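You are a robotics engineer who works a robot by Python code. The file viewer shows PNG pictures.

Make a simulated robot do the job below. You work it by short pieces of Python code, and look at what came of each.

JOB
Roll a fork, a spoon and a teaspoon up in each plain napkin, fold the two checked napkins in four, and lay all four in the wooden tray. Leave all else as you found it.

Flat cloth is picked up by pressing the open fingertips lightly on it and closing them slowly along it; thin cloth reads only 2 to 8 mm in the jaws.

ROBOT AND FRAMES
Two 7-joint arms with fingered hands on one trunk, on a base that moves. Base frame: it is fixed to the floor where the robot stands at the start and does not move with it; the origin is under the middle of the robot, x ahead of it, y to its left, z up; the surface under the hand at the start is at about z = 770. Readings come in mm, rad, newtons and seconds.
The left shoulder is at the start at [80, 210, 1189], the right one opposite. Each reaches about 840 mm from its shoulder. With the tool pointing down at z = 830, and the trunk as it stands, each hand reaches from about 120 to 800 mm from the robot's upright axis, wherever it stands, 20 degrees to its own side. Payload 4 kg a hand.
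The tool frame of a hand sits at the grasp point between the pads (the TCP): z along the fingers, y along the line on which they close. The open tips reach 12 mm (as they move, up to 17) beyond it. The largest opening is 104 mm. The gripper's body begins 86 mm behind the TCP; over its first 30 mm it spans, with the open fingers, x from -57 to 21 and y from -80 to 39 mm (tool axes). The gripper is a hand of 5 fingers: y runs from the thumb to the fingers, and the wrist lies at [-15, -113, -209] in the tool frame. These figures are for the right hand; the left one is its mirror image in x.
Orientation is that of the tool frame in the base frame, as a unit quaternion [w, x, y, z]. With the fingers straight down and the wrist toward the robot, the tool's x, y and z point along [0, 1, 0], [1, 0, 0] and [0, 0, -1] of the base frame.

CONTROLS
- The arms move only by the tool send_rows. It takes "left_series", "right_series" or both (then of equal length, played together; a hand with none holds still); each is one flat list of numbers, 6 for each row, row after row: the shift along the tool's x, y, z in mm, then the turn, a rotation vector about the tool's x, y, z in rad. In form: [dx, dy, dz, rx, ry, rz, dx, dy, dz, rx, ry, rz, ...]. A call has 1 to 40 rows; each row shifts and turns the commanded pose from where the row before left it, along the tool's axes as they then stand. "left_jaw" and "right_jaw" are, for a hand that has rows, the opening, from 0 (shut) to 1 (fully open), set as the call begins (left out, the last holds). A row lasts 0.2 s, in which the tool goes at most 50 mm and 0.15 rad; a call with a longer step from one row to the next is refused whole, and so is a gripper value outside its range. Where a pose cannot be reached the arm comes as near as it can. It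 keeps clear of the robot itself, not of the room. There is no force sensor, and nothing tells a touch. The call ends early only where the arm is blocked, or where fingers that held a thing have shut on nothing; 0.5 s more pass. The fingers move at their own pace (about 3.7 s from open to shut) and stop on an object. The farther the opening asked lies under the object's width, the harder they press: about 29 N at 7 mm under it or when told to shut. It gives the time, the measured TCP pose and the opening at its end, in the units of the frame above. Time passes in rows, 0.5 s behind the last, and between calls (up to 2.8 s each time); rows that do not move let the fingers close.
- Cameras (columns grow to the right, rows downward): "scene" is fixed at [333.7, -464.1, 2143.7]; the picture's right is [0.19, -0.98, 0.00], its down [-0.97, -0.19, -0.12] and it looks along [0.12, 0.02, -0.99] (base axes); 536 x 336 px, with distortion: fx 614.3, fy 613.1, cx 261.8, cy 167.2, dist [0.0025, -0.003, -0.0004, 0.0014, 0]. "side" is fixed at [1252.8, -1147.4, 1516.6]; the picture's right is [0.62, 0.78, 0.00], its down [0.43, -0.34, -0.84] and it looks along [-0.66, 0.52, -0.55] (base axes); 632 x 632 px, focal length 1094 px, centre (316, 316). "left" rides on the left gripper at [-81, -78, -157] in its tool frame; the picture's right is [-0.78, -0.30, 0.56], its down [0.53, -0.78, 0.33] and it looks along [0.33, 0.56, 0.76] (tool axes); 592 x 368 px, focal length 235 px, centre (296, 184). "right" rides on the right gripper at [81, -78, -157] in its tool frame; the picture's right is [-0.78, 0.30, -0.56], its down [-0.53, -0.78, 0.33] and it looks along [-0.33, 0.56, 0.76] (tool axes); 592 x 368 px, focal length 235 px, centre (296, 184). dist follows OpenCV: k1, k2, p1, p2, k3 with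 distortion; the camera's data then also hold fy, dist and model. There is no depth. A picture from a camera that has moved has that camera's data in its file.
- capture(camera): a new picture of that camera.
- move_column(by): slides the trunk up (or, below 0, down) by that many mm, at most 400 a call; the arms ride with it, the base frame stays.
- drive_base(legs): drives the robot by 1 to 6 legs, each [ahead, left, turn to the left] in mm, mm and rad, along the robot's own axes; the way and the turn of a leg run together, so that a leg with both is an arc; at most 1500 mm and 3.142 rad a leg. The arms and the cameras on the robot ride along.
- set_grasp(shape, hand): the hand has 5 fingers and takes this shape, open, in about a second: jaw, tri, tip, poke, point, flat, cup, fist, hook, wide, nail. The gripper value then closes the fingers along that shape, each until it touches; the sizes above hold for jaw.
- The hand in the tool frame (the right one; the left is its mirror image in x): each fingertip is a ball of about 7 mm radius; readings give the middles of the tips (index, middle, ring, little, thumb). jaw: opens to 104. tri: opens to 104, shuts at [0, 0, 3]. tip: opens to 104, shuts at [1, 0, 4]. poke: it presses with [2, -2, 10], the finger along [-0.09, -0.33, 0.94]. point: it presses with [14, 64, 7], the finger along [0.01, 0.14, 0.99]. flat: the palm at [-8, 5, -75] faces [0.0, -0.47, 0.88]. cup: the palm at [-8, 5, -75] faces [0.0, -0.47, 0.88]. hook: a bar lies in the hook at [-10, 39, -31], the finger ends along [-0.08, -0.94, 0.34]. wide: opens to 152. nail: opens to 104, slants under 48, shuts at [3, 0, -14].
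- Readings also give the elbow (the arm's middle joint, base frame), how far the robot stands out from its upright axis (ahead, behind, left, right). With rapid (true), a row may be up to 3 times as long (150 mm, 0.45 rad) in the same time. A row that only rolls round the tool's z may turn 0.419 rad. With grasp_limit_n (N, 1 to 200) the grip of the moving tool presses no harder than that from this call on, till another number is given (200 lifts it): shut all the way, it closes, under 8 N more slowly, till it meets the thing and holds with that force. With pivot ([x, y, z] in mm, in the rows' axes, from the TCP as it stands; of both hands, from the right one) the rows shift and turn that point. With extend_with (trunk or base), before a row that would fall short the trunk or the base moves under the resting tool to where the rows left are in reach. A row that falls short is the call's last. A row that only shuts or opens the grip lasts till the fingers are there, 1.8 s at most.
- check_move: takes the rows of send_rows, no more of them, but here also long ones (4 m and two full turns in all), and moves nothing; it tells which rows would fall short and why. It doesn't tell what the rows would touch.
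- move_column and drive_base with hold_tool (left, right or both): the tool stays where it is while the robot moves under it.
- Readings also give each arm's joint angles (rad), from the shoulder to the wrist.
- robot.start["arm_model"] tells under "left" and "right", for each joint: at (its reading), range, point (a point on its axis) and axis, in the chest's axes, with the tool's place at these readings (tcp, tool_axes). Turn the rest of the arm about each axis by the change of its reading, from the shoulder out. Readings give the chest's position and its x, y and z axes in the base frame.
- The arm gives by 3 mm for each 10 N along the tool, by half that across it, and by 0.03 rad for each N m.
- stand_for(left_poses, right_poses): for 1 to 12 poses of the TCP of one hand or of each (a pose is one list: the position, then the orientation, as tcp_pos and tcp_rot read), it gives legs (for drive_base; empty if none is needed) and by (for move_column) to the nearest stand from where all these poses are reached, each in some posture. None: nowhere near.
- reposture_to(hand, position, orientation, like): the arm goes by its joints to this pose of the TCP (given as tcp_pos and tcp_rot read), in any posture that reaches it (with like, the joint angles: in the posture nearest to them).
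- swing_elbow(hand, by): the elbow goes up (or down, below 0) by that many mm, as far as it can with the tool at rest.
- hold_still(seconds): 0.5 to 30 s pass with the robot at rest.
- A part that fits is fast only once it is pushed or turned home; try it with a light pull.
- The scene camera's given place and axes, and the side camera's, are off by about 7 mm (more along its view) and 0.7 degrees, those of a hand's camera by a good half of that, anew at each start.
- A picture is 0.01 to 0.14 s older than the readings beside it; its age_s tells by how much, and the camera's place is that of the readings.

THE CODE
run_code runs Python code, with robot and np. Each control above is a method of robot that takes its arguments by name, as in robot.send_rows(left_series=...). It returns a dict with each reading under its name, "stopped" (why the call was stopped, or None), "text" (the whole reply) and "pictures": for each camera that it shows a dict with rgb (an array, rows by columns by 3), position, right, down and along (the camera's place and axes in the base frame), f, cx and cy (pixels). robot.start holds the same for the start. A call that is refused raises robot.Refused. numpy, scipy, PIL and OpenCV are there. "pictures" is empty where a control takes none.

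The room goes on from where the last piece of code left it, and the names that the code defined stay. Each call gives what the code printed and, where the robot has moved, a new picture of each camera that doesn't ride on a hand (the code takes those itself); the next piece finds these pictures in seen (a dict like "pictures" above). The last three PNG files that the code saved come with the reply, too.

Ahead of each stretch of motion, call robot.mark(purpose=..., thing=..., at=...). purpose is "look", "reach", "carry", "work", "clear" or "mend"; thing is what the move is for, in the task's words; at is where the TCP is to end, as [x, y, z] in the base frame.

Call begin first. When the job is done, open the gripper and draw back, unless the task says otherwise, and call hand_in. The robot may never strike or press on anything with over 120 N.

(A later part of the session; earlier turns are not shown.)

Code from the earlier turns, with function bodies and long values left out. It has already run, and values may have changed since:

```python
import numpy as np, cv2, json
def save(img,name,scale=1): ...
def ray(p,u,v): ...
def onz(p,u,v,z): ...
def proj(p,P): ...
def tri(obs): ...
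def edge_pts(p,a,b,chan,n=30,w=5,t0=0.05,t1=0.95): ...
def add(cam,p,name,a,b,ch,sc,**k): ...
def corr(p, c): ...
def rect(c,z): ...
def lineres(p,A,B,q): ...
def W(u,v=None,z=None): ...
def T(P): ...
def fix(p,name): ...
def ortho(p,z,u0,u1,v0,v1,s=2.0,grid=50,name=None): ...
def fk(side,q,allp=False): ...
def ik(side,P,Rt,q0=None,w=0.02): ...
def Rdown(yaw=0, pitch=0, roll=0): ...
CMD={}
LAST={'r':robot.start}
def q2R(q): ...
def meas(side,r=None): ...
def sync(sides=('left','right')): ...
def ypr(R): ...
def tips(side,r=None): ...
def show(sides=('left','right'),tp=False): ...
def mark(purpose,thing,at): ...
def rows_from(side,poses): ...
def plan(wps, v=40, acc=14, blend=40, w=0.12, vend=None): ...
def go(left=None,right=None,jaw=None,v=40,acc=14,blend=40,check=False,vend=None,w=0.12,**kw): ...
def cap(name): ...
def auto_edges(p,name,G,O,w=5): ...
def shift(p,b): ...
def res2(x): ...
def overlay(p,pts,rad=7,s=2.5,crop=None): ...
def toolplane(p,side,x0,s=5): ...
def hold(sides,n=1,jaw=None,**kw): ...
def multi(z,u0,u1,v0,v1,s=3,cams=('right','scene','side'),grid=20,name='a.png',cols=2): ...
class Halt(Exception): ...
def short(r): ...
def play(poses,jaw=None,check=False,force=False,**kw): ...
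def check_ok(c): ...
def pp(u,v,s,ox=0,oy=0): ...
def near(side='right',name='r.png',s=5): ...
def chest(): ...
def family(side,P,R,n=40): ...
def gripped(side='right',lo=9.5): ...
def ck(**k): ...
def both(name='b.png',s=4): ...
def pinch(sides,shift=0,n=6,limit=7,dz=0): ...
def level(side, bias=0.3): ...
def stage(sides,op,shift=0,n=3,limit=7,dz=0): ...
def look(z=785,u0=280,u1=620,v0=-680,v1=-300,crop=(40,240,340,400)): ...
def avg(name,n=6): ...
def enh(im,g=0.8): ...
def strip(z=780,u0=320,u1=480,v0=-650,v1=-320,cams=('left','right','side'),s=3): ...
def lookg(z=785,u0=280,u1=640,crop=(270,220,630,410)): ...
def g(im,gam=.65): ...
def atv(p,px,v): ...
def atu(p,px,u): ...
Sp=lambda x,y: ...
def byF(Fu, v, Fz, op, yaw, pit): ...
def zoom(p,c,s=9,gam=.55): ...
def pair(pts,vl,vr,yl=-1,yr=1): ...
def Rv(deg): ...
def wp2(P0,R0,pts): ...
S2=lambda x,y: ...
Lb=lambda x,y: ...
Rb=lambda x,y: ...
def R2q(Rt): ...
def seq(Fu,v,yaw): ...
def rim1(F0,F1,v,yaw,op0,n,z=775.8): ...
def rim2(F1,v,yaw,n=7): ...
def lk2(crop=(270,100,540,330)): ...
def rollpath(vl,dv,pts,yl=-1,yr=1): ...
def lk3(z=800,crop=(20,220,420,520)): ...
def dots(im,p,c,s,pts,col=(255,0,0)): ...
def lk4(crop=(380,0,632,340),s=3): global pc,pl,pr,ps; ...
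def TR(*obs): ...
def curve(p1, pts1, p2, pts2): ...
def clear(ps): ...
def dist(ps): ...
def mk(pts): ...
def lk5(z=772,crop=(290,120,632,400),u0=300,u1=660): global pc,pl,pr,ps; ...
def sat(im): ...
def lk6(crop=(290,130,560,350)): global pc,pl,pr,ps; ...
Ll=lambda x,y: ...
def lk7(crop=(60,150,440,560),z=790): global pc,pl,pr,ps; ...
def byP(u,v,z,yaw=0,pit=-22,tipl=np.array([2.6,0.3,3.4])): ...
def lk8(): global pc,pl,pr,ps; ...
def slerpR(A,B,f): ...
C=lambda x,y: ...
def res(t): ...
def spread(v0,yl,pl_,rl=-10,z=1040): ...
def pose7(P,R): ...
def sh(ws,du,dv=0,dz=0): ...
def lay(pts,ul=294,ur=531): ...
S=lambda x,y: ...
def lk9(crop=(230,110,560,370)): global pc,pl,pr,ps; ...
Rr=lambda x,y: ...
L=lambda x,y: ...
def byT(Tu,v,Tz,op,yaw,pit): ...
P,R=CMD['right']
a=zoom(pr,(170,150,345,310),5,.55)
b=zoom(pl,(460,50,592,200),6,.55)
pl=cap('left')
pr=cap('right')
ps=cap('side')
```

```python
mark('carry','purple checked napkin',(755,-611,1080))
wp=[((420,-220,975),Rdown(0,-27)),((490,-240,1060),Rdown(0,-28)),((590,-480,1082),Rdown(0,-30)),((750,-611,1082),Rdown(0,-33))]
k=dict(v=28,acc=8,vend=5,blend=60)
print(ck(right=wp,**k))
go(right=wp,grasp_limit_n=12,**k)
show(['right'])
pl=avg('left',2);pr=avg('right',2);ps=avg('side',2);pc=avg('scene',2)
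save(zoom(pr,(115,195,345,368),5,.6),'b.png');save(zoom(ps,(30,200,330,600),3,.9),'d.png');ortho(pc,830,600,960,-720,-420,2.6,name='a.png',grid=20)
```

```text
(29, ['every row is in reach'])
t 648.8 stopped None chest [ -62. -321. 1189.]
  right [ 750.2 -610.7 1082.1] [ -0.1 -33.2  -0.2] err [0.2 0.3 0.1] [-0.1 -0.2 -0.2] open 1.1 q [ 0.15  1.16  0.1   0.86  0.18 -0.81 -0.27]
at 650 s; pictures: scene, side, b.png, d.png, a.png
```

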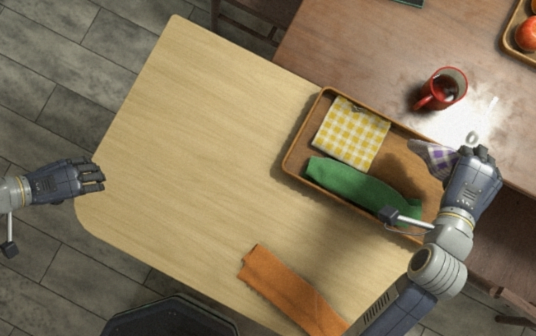

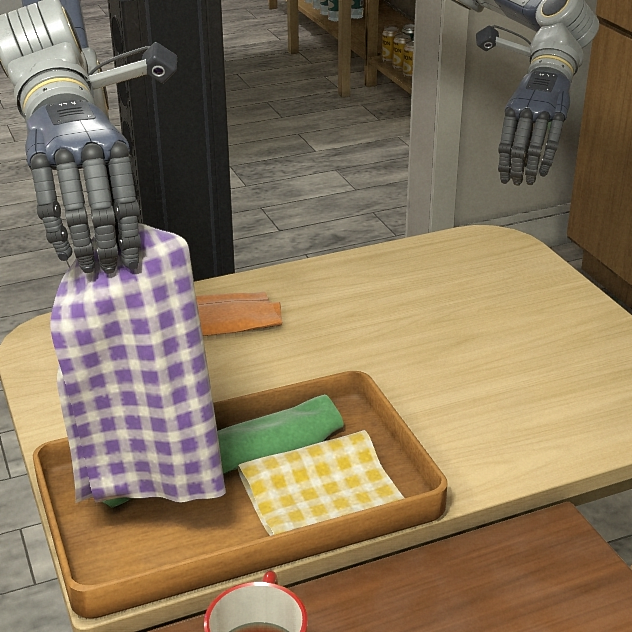

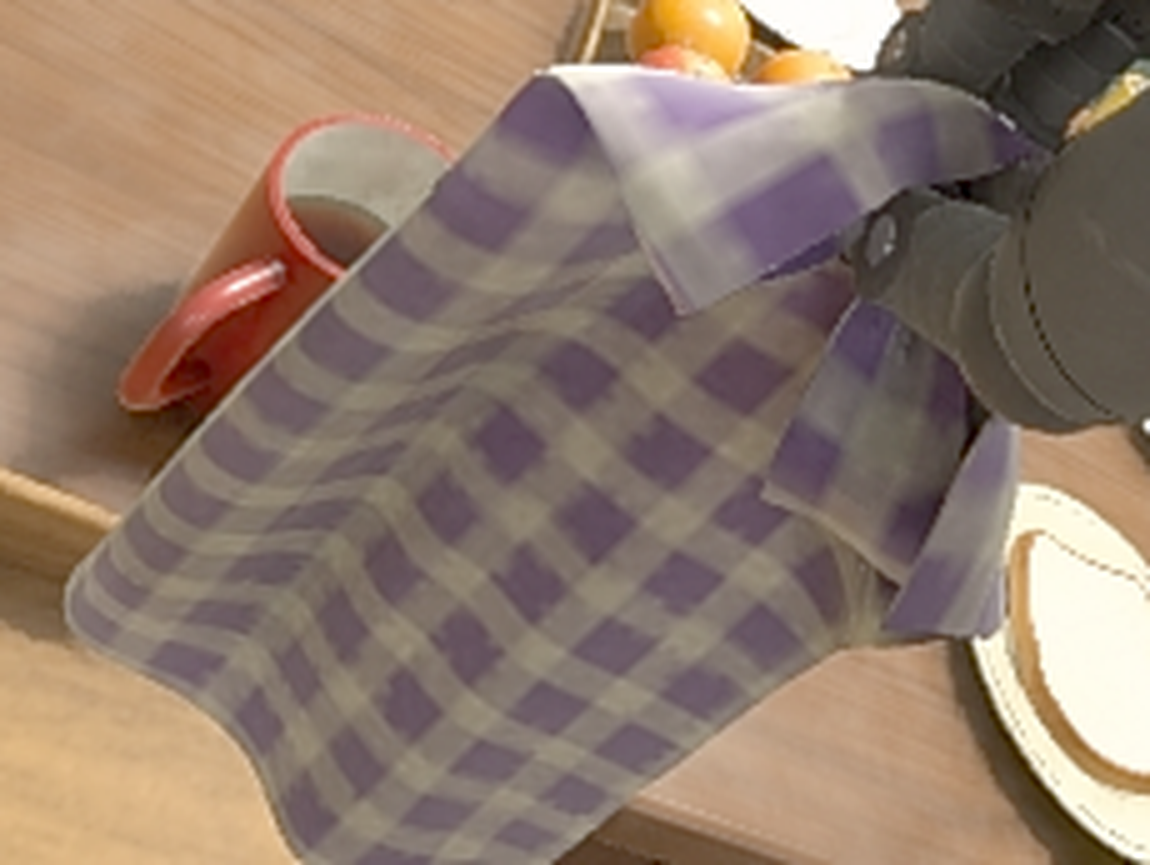

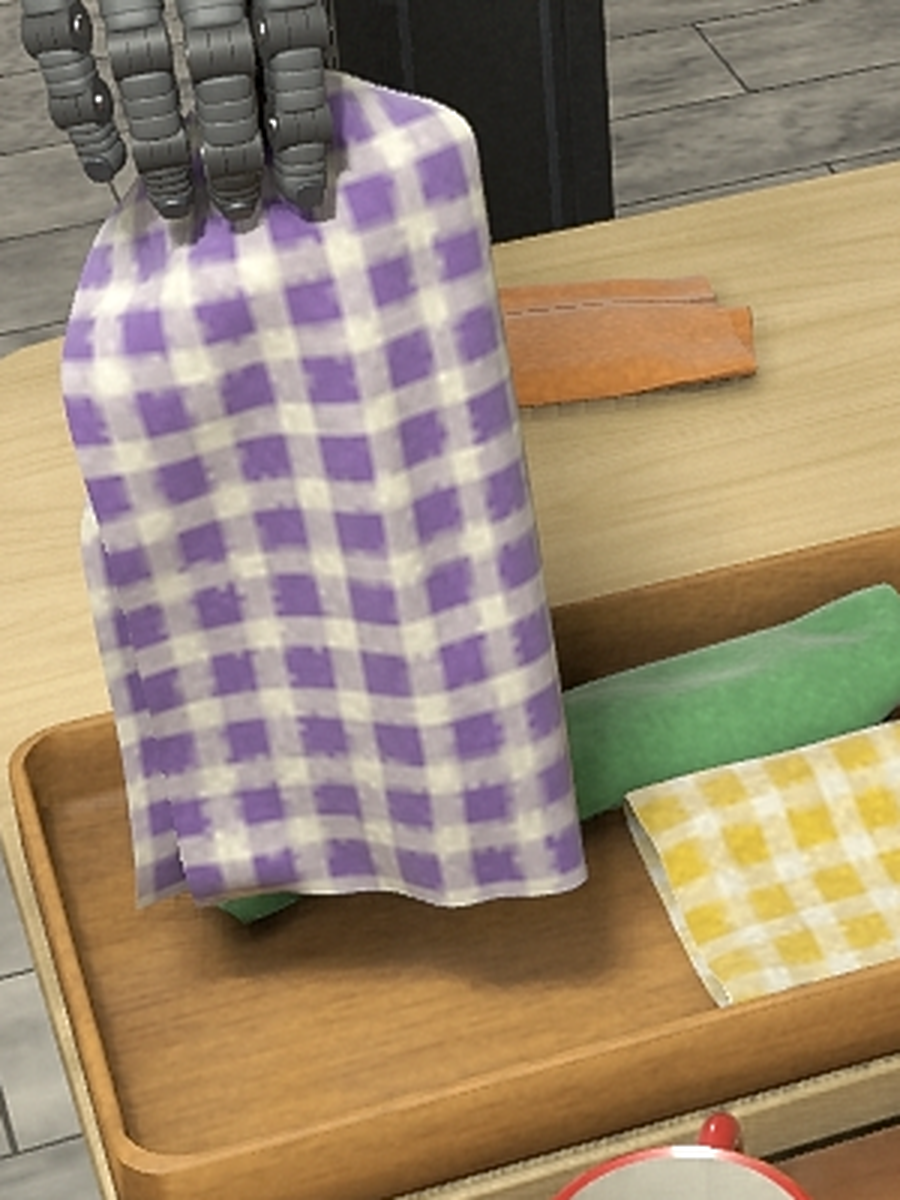

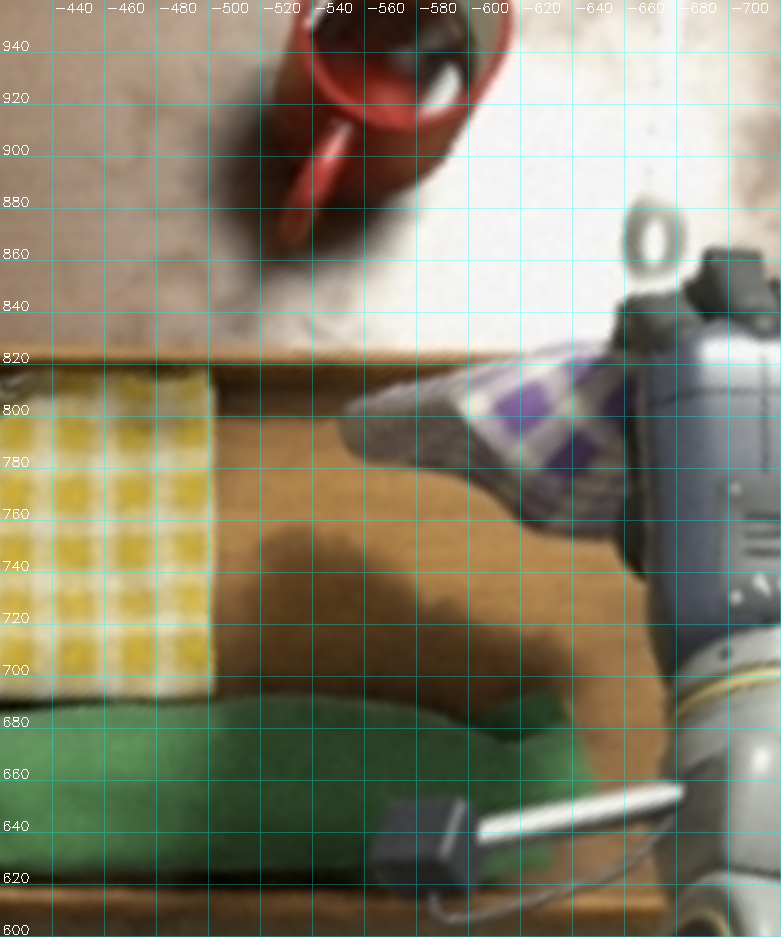

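```python
show(tp=True)
ps=avg('side',2);pc=avg('scene',2);pr=cap('right');pl=cap('left')
save(ps['rgb'],'d.png',2)
save(pc['rgb'],'a.png',2)
save(np.hstack([g(pl['rgb'],.75),g(pr['rgb'],.75)]),'b.png',1.35)
```

```text
t 648.8 stopped None chest [ -62. -321. 1189.]
  left [390.3 -10.  889.5] [-45.1 -20.1  -0.1] err [ 0.3 -0.  -0.5] [-0.1 -0.1 -0.1] open 26.9 q [-1.5  -1.01  1.55  1.64  1.84 -0.96 -1.06]
    tool tips [[-6.1, 19.5, 4.3], [10.4, 20.9, 3.4], [27.3, 20.2, -0.6], [42.1, 24.2, -11.8], [-0.2, -21.4, 2.8]]
    tips [[400.0, -28.3, 892.2], [412.4, -17.4, 893.4], [422.9, -4.0, 896.9], [433.4, 6.5, 908.8], [376.7, 3.4, 879.5]]
  right [ 750.2 -610.7 1082.1] [ -0.1 -33.2  -0.2] err [0.2 0.3 0.1] [-0.1 -0.2 -0.2] open 1.1 q [ 0.15  1.16  0.1   0.86  0.18 -0.81 -0.27]
    tool tips [[5.6, 6.8, 4.1], [-10.7, 5.3, 3.3], [-27.3, -0.3, 0.1], [-43.3, 2.1, -11.7], [1.1, -5.8, 2.4]]
    tips [[758.1, -605.1, 1082.4], [756.4, -621.4, 1082.3], [749.9, -638.0, 1081.9], [745.4, -654.0, 1093.2], [746.6, -609.6, 1076.9]]
at 650 s; pictures: d.png, a.png, b.png
```

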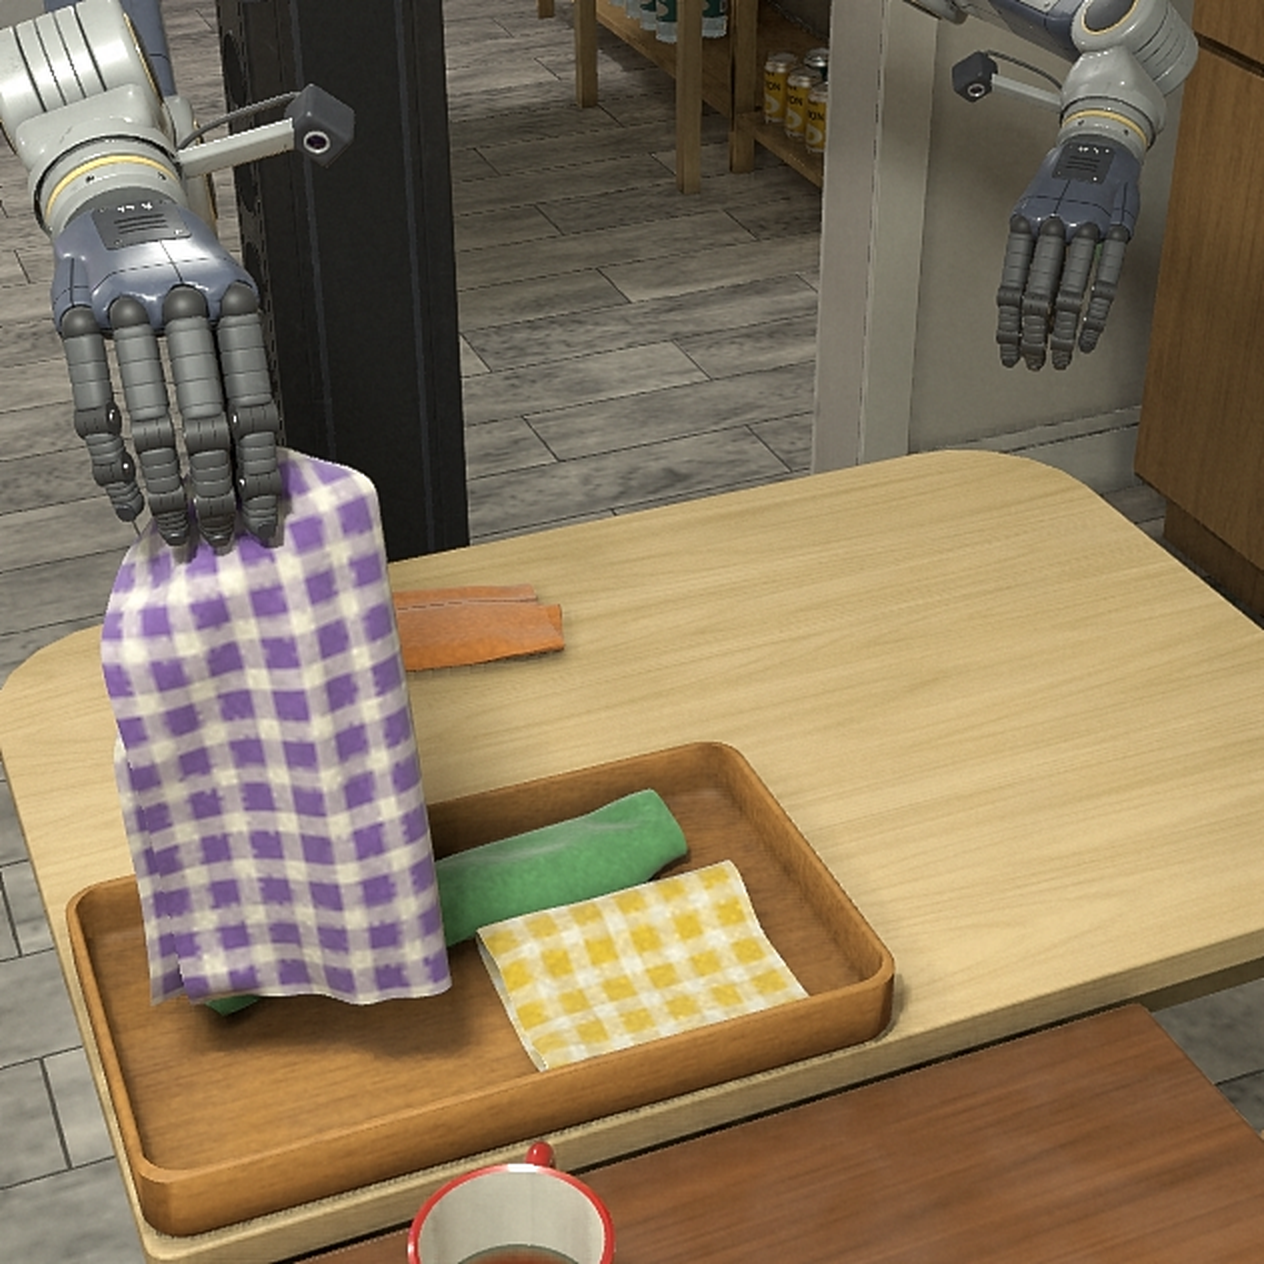

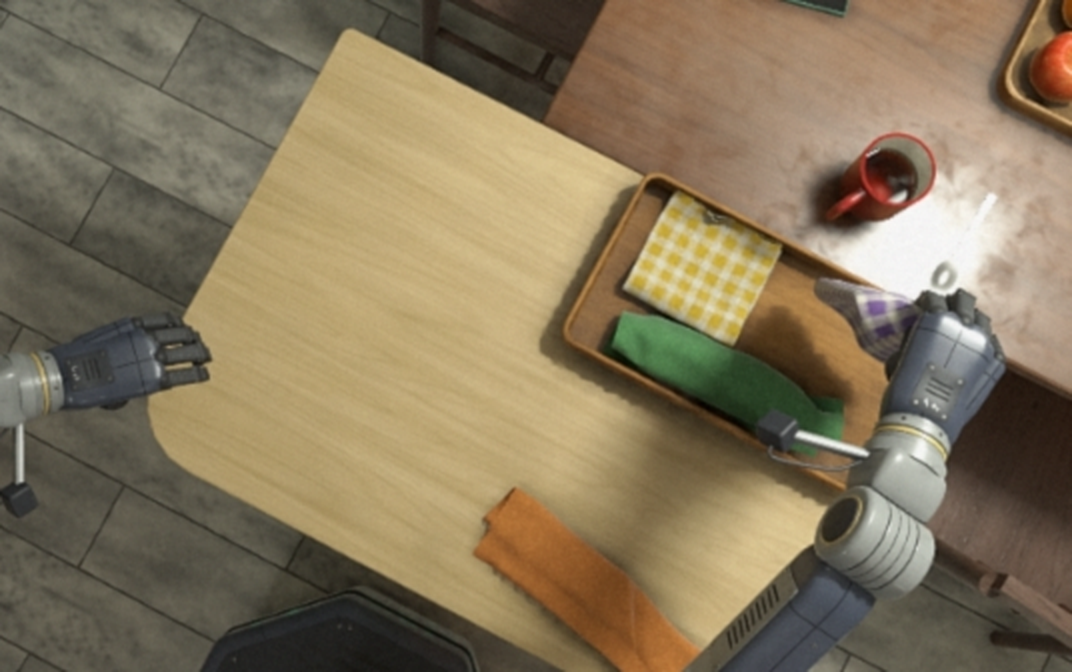

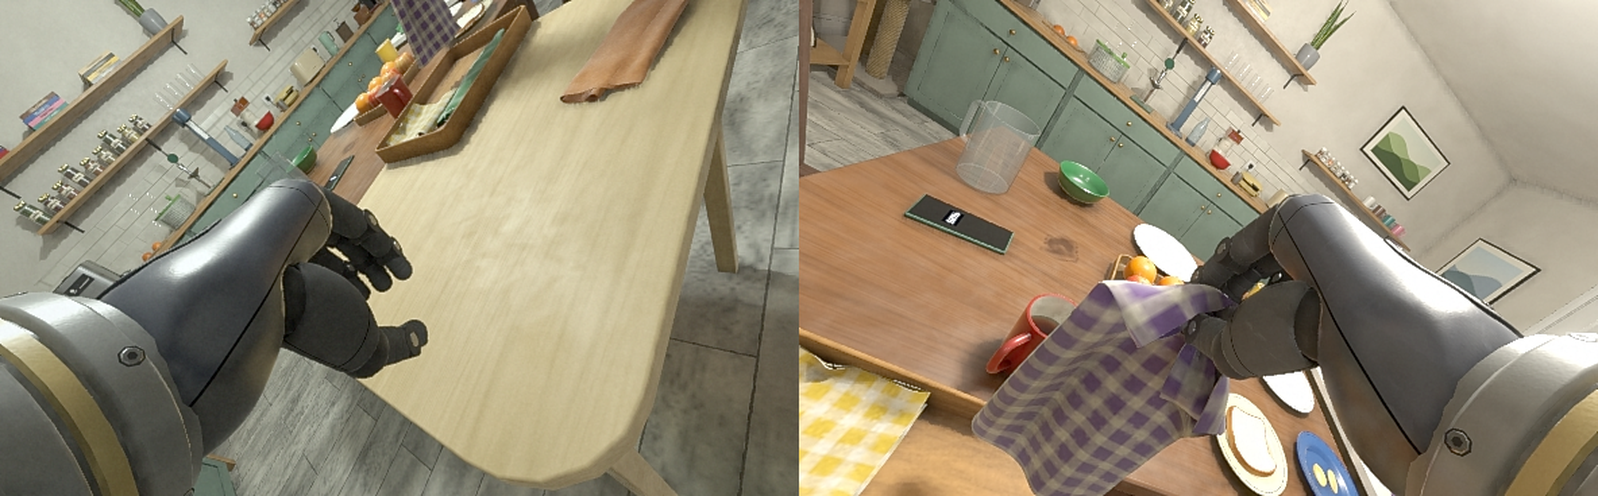

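```python
mark('carry','purple checked napkin',(750,-611,1082))
r=robot.drive_base(legs=[[85,0,0]],hold_tool='right');LAST['r']=r;print(r['stopped']);sync();show()
print(ck(right=[((815,-612,1085),Rdown(18,-33))],v=16,acc=5))
ps=avg('side',2);pc=avg('scene',2);pr=cap('right');pl=cap('left')
save(zoom(ps,(0,180,330,632),3,.85),'d.png')
save(zoom(pc,(370,50,530,250),6,.85),'a.png')
save(np.hstack([g(pl['rgb'],.75),g(pr['rgb'],.75)]),'b.png',1.35)
```

```text
None
t 652.3 stopped None chest [  24. -320. 1189.]
  left [476.9 -10.  889.2] [-45.2 -20.1  -0.3] err [0. 0. 0.] [0. 0. 0.] open 26.9 q [-1.5  -1.01  1.55  1.64  1.84 -0.96 -1.06]
  right [ 750.7 -612.2 1082.4] [  0.  -33.    0.2] err [0. 0. 0.] [0. 0. 0.] open 1.1 q [ 0.16  0.93  0.11  1.33  0.21 -1.06 -0.26]
(7, ['every row is in reach'])
at 654 s; pictures: scene, side, d.png, a.png, b.png
```

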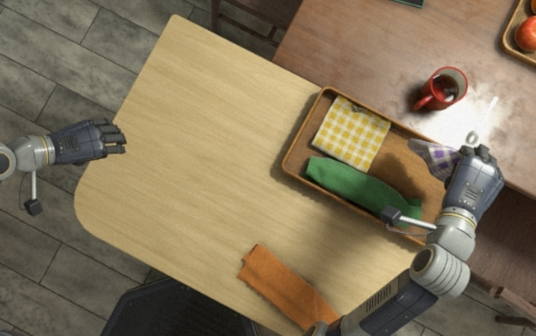

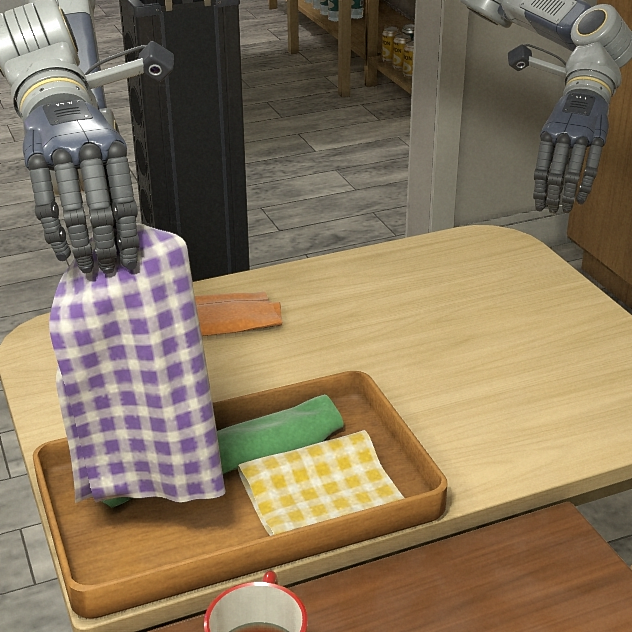

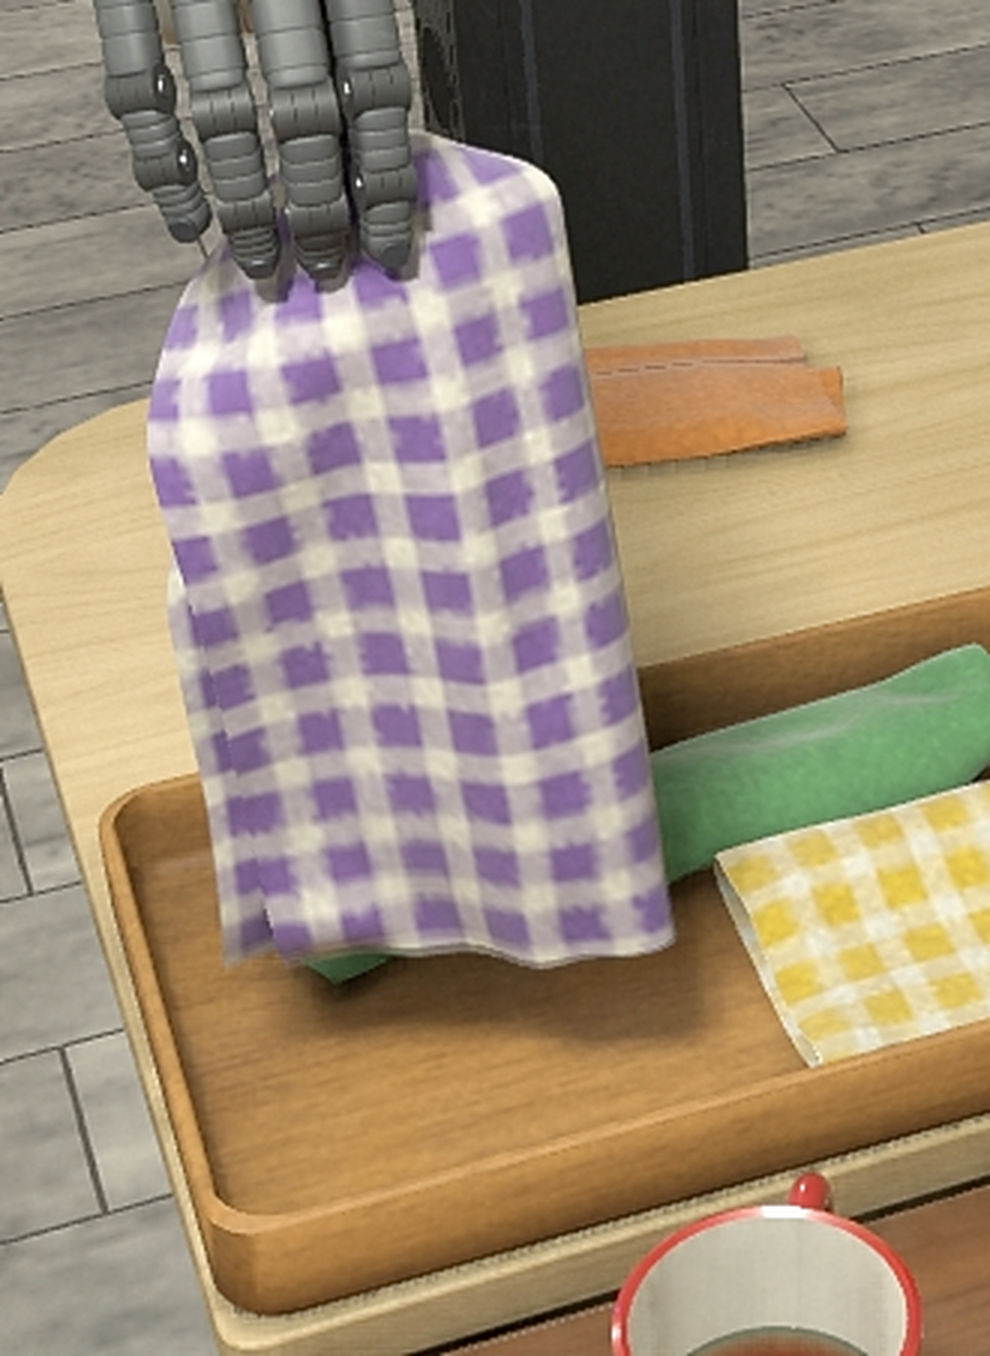

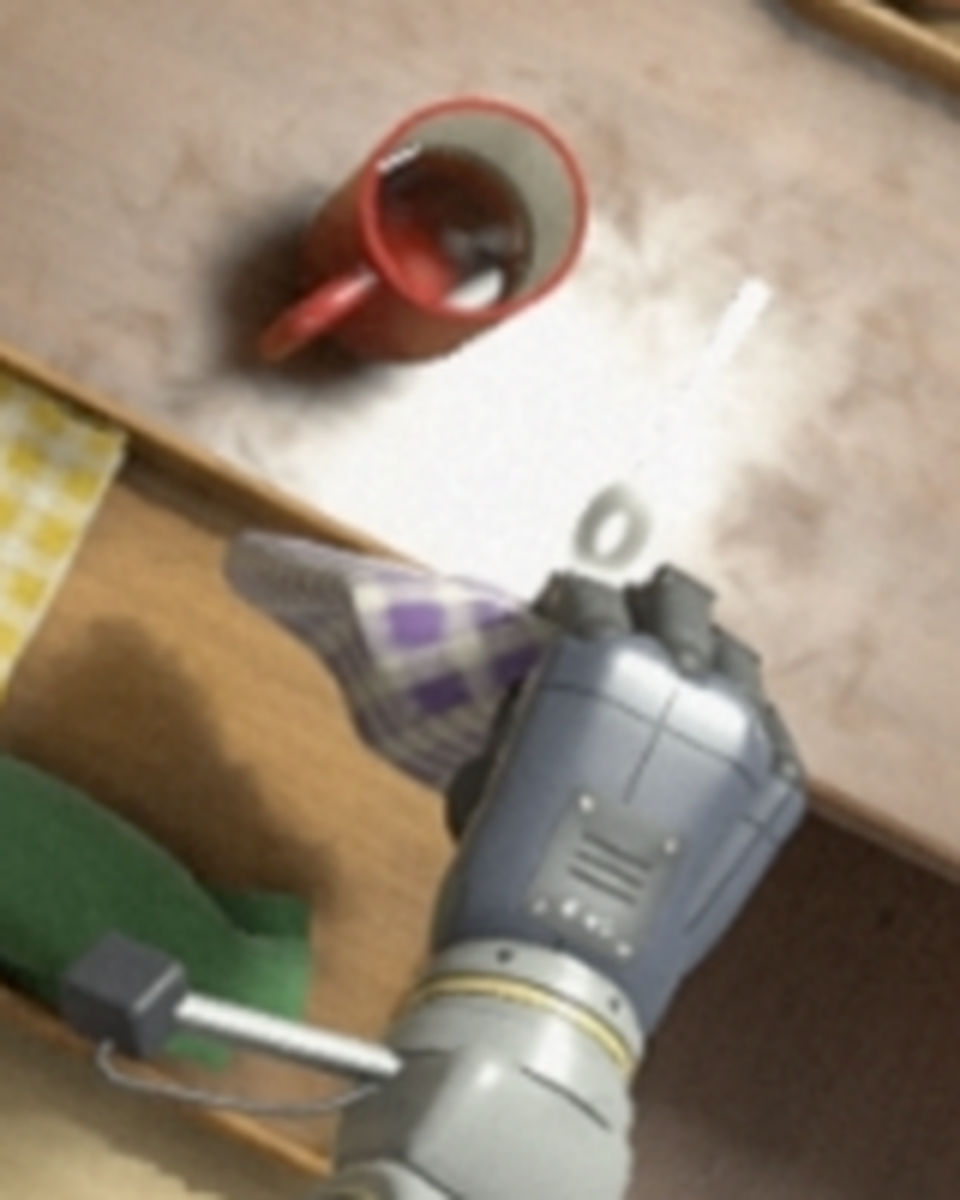

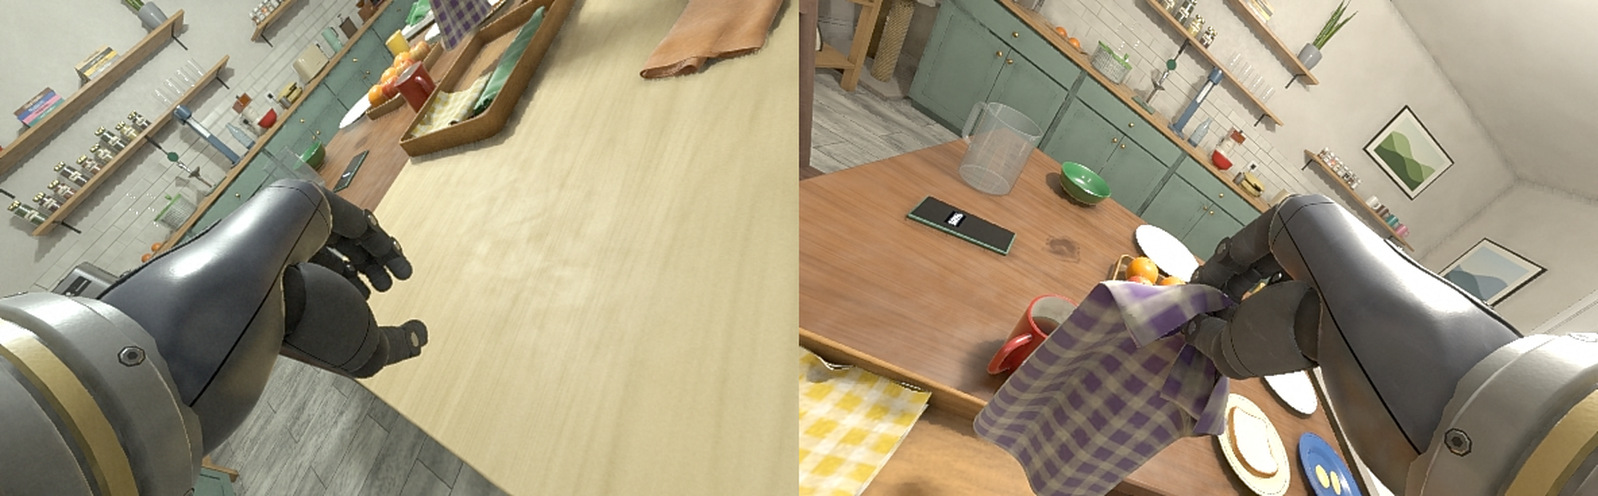

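```python
print('spoon',T(onz(pc,472,137.5,760)).round(0))
mark('carry','purple checked napkin',(812,-614,1085))
go(right=[((812,-614,1085),Rdown(18,-33))],v=14,acc=4)
show(['right'])
ps=avg('side',2);pc=avg('scene',2);pr=cap('right');pl=avg('left',2)
save(zoom(ps,(0,230,330,632),3,.85),'d.png')
save(zoom(pc,(370,50,530,250),6,.85),'a.png')
save(np.hstack([zoom(pl,(250,0,430,130),5,.75),zoom(pr,(110,190,340,368),4,.7)[:650]]),'b.png')
```

```text
spoon [ 891. -689.  760.]
t 655.4 stopped None chest [  24. -320. 1189.]
  right [ 811.6 -614.4 1085.4] [ 17.8 -32.9   0.2] err [-0.4 -0.4  0.4] [-0.2  0.1  0.2] open 1.1 q [ 0.26  1.2   0.13  0.79  0.63 -1.01 -0.74]
at 656 s; pictures: scene, side, d.png, a.png, b.png
```

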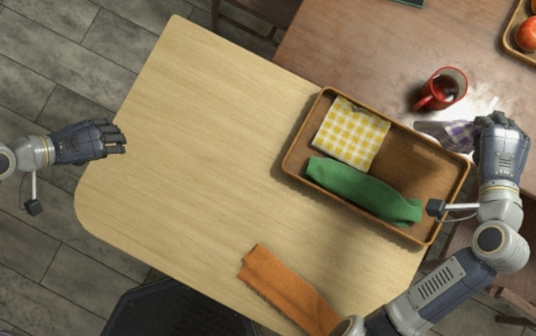

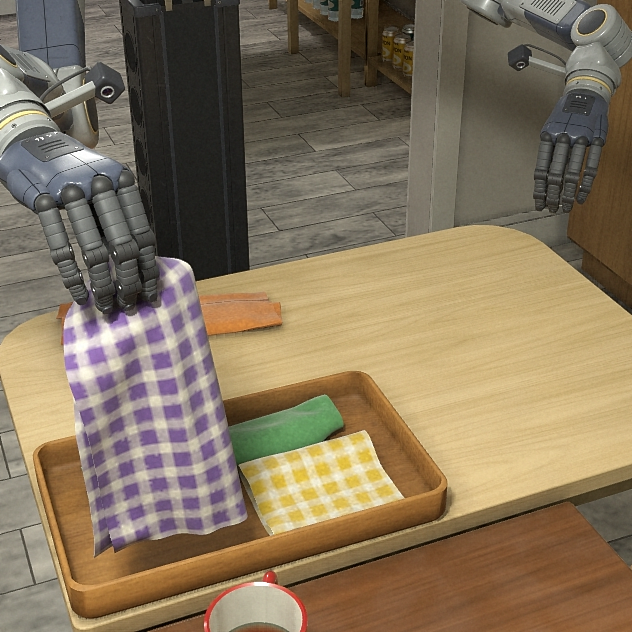

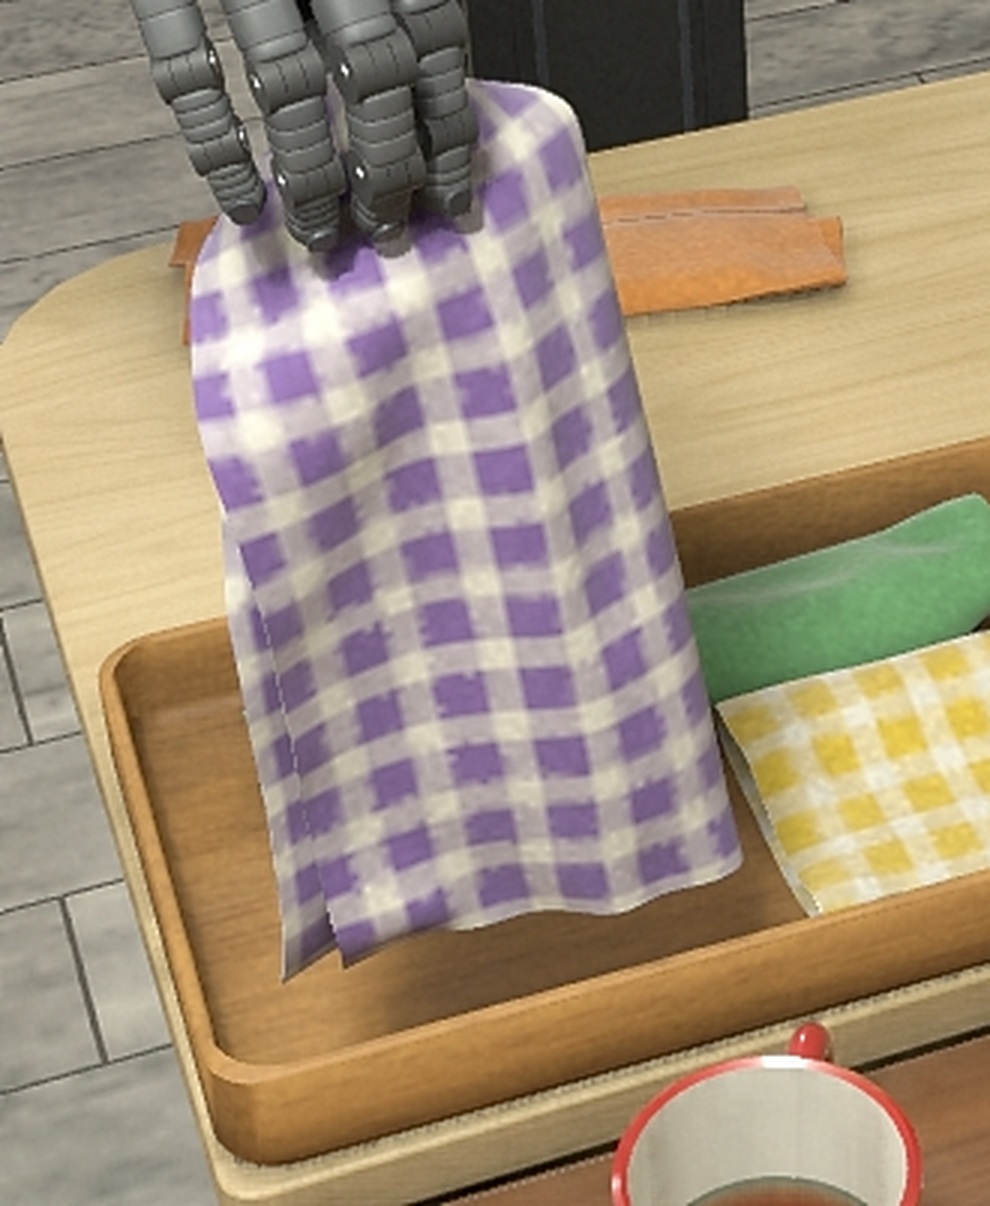

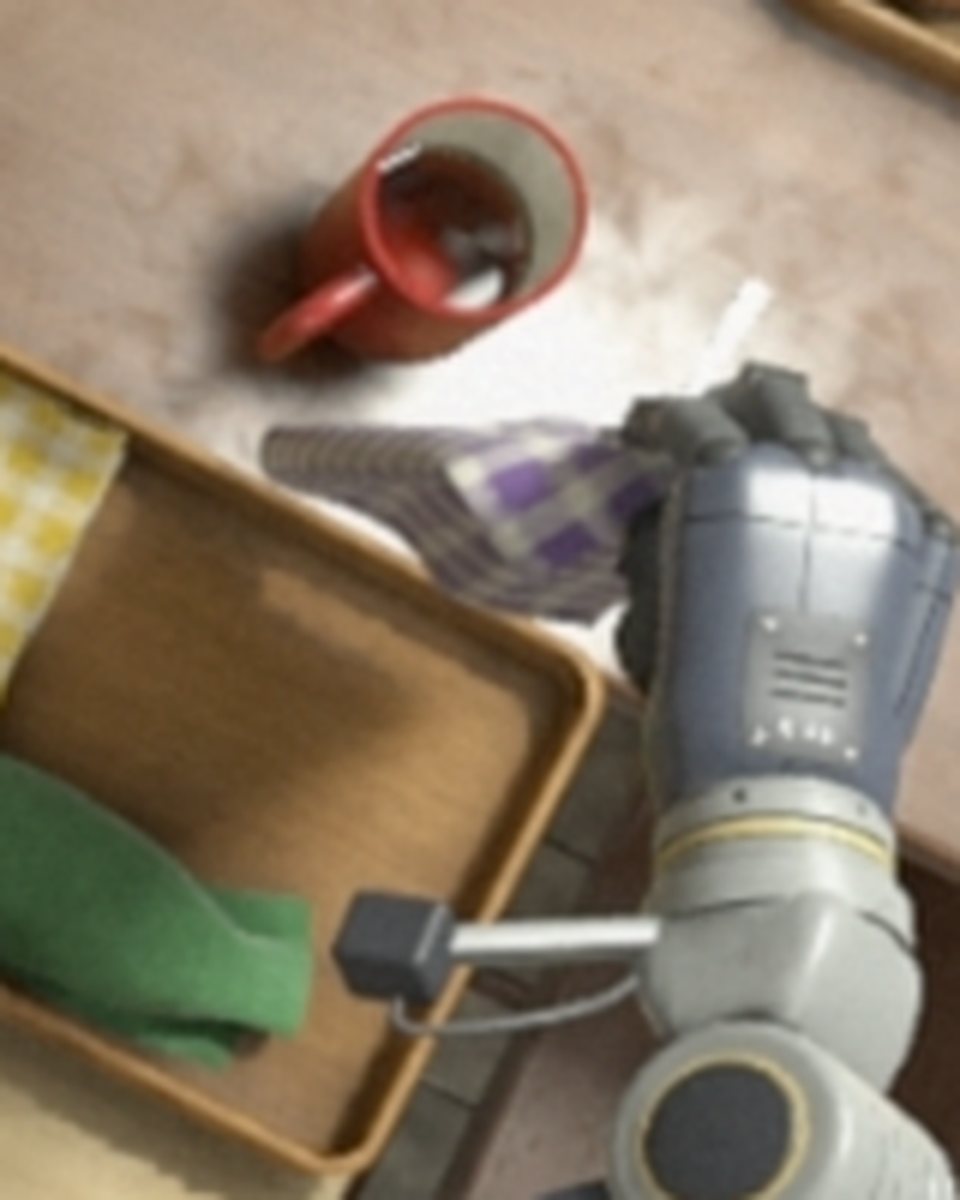

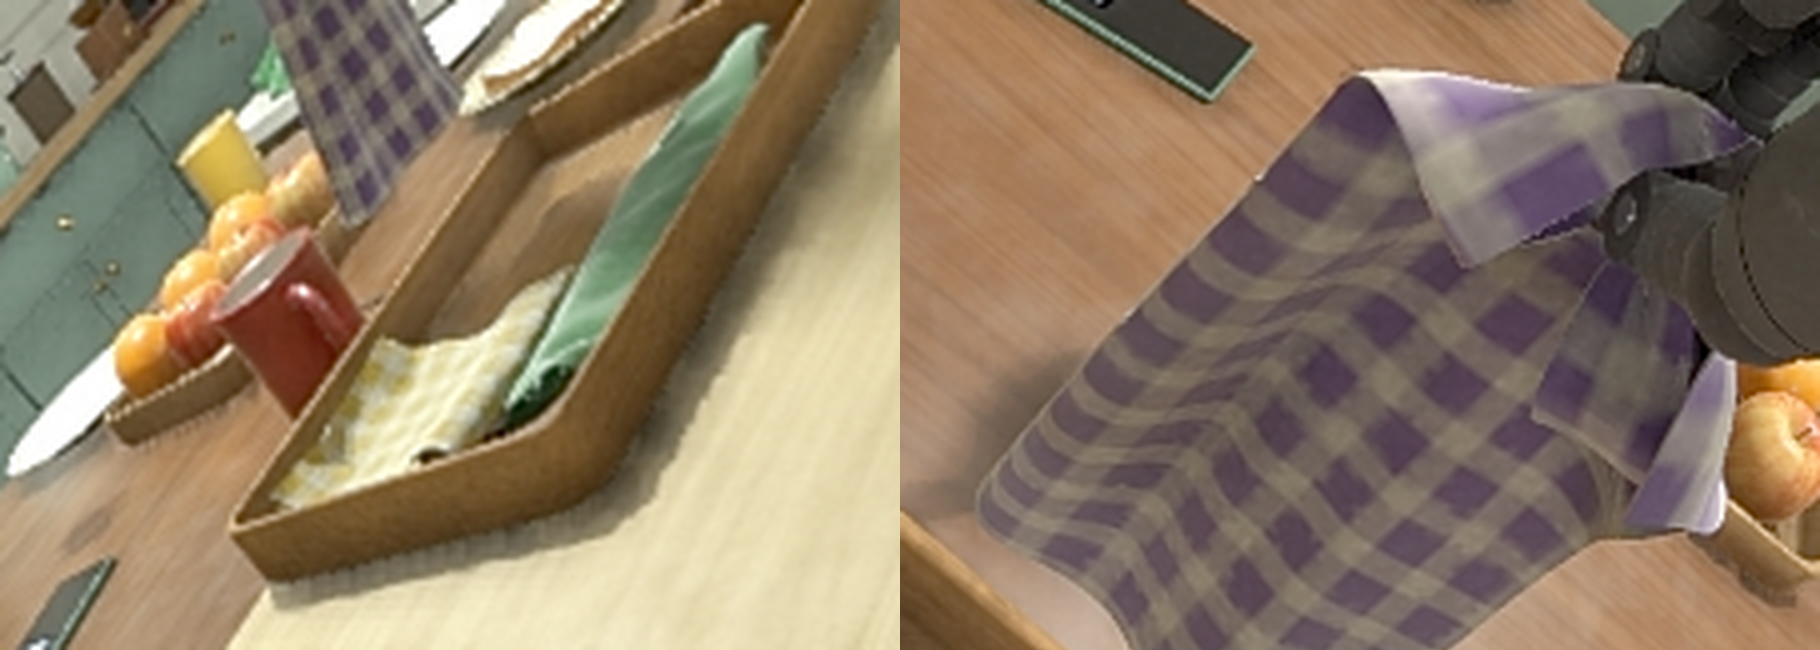

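```python
print(TR((ps,(247.3,517.3)),(pc,(414.2,124.2))))
print(TR((ps,(95,556.7)),(pl,(342.4,21))))
for z in (834,838,842):
    print(z,[T(onz(ps,x/3,230+y/3,z)).round(0).tolist() for x,y in ((285,980),(345,968),(450,925),(520,910),(610,914),(742,868))])
    print('  scene',[T(onz(pc,370+x/6,50+y/6,z)).round(0).tolist() for x,y in ((265,435),(268,472),(330,495),(400,530),(440,585),(510,610),(590,620))])
```

```text
(array([ 833.1, -542.8,  846.2]), [2.5, 2.5])
(array([ 826.4, -673.1,  839. ]), [3.3, 3.3])
834 [[817.0, -674.0, 834.0], [819.0, -657.0, 834.0], [814.0, -624.0, 834.0], [816.0, -604.0, 834.0], [828.0, -580.0, 834.0], [824.0, -537.0, 834.0]]
  scene [[839.0, -545.0, 834.0], [827.0, -552.0, 834.0], [830.0, -576.0, 834.0], [831.0, -604.0, 834.0], [819.0, -625.0, 834.0], [823.0, -652.0, 834.0], [833.0, -679.0, 834.0]]
838 [[821.0, -675.0, 838.0], [823.0, -658.0, 838.0], [818.0, -625.0, 838.0], [820.0, -605.0, 838.0], [832.0, -581.0, 838.0], [828.0, -539.0, 838.0]]
  scene [[838.0, -545.0, 838.0], [826.0, -552.0, 838.0], [829.0, -575.0, 838.0], [829.0, -603.0, 838.0], [818.0, -624.0, 838.0], [822.0, -651.0, 838.0], [832.0, -678.0, 838.0]]
842 [[826.0, -675.0, 842.0], [828.0, -658.0, 842.0], [822.0, -626.0, 842.0], [824.0, -606.0, 842.0], [836.0, -582.0, 842.0], [832.0, -540.0, 842.0]]
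  scene [[837.0, -544.0, 842.0], [825.0, -551.0, 842.0], [828.0, -574.0, 842.0], [828.0, -602.0, 842.0], [817.0, -624.0, 842.0], [820.0, -650.0, 842.0], [830.0, -677.0, 842.0]]
at 656 s; pictures: none, as the robot has not moved
```

```python
mark('work','purple checked napkin',(690,-612,900))
path=[((831,-614,1078),Rdown(18,-33)),((831,-614,1030),Rdown(17,-33)),((795,-613,990),Rdown(11,-33)),((738,-612,940),Rdown(4,-33)),((690,-612,900),Rdown(1,-33))]
print(ck(right=path,v=14,acc=4,blend=18))
go(right=path,v=14,acc=4,blend=18)
show(['right'])
lk7((0,330,330,632))
```

```text
(21, ['every row is in reach'])
t 660.1 stopped None chest [  23. -320. 1189.]
  right [ 689.7 -611.6  900.1] [  0.9 -32.8  -0.1] err [-0.3  0.4  0.1] [-0.1  0.2 -0.1] open 1.1 q [ 0.13  0.44  0.19  1.43  0.4  -0.72 -0.49]
at 660 s; pictures: scene, side, b.png, d.png, a.png
```

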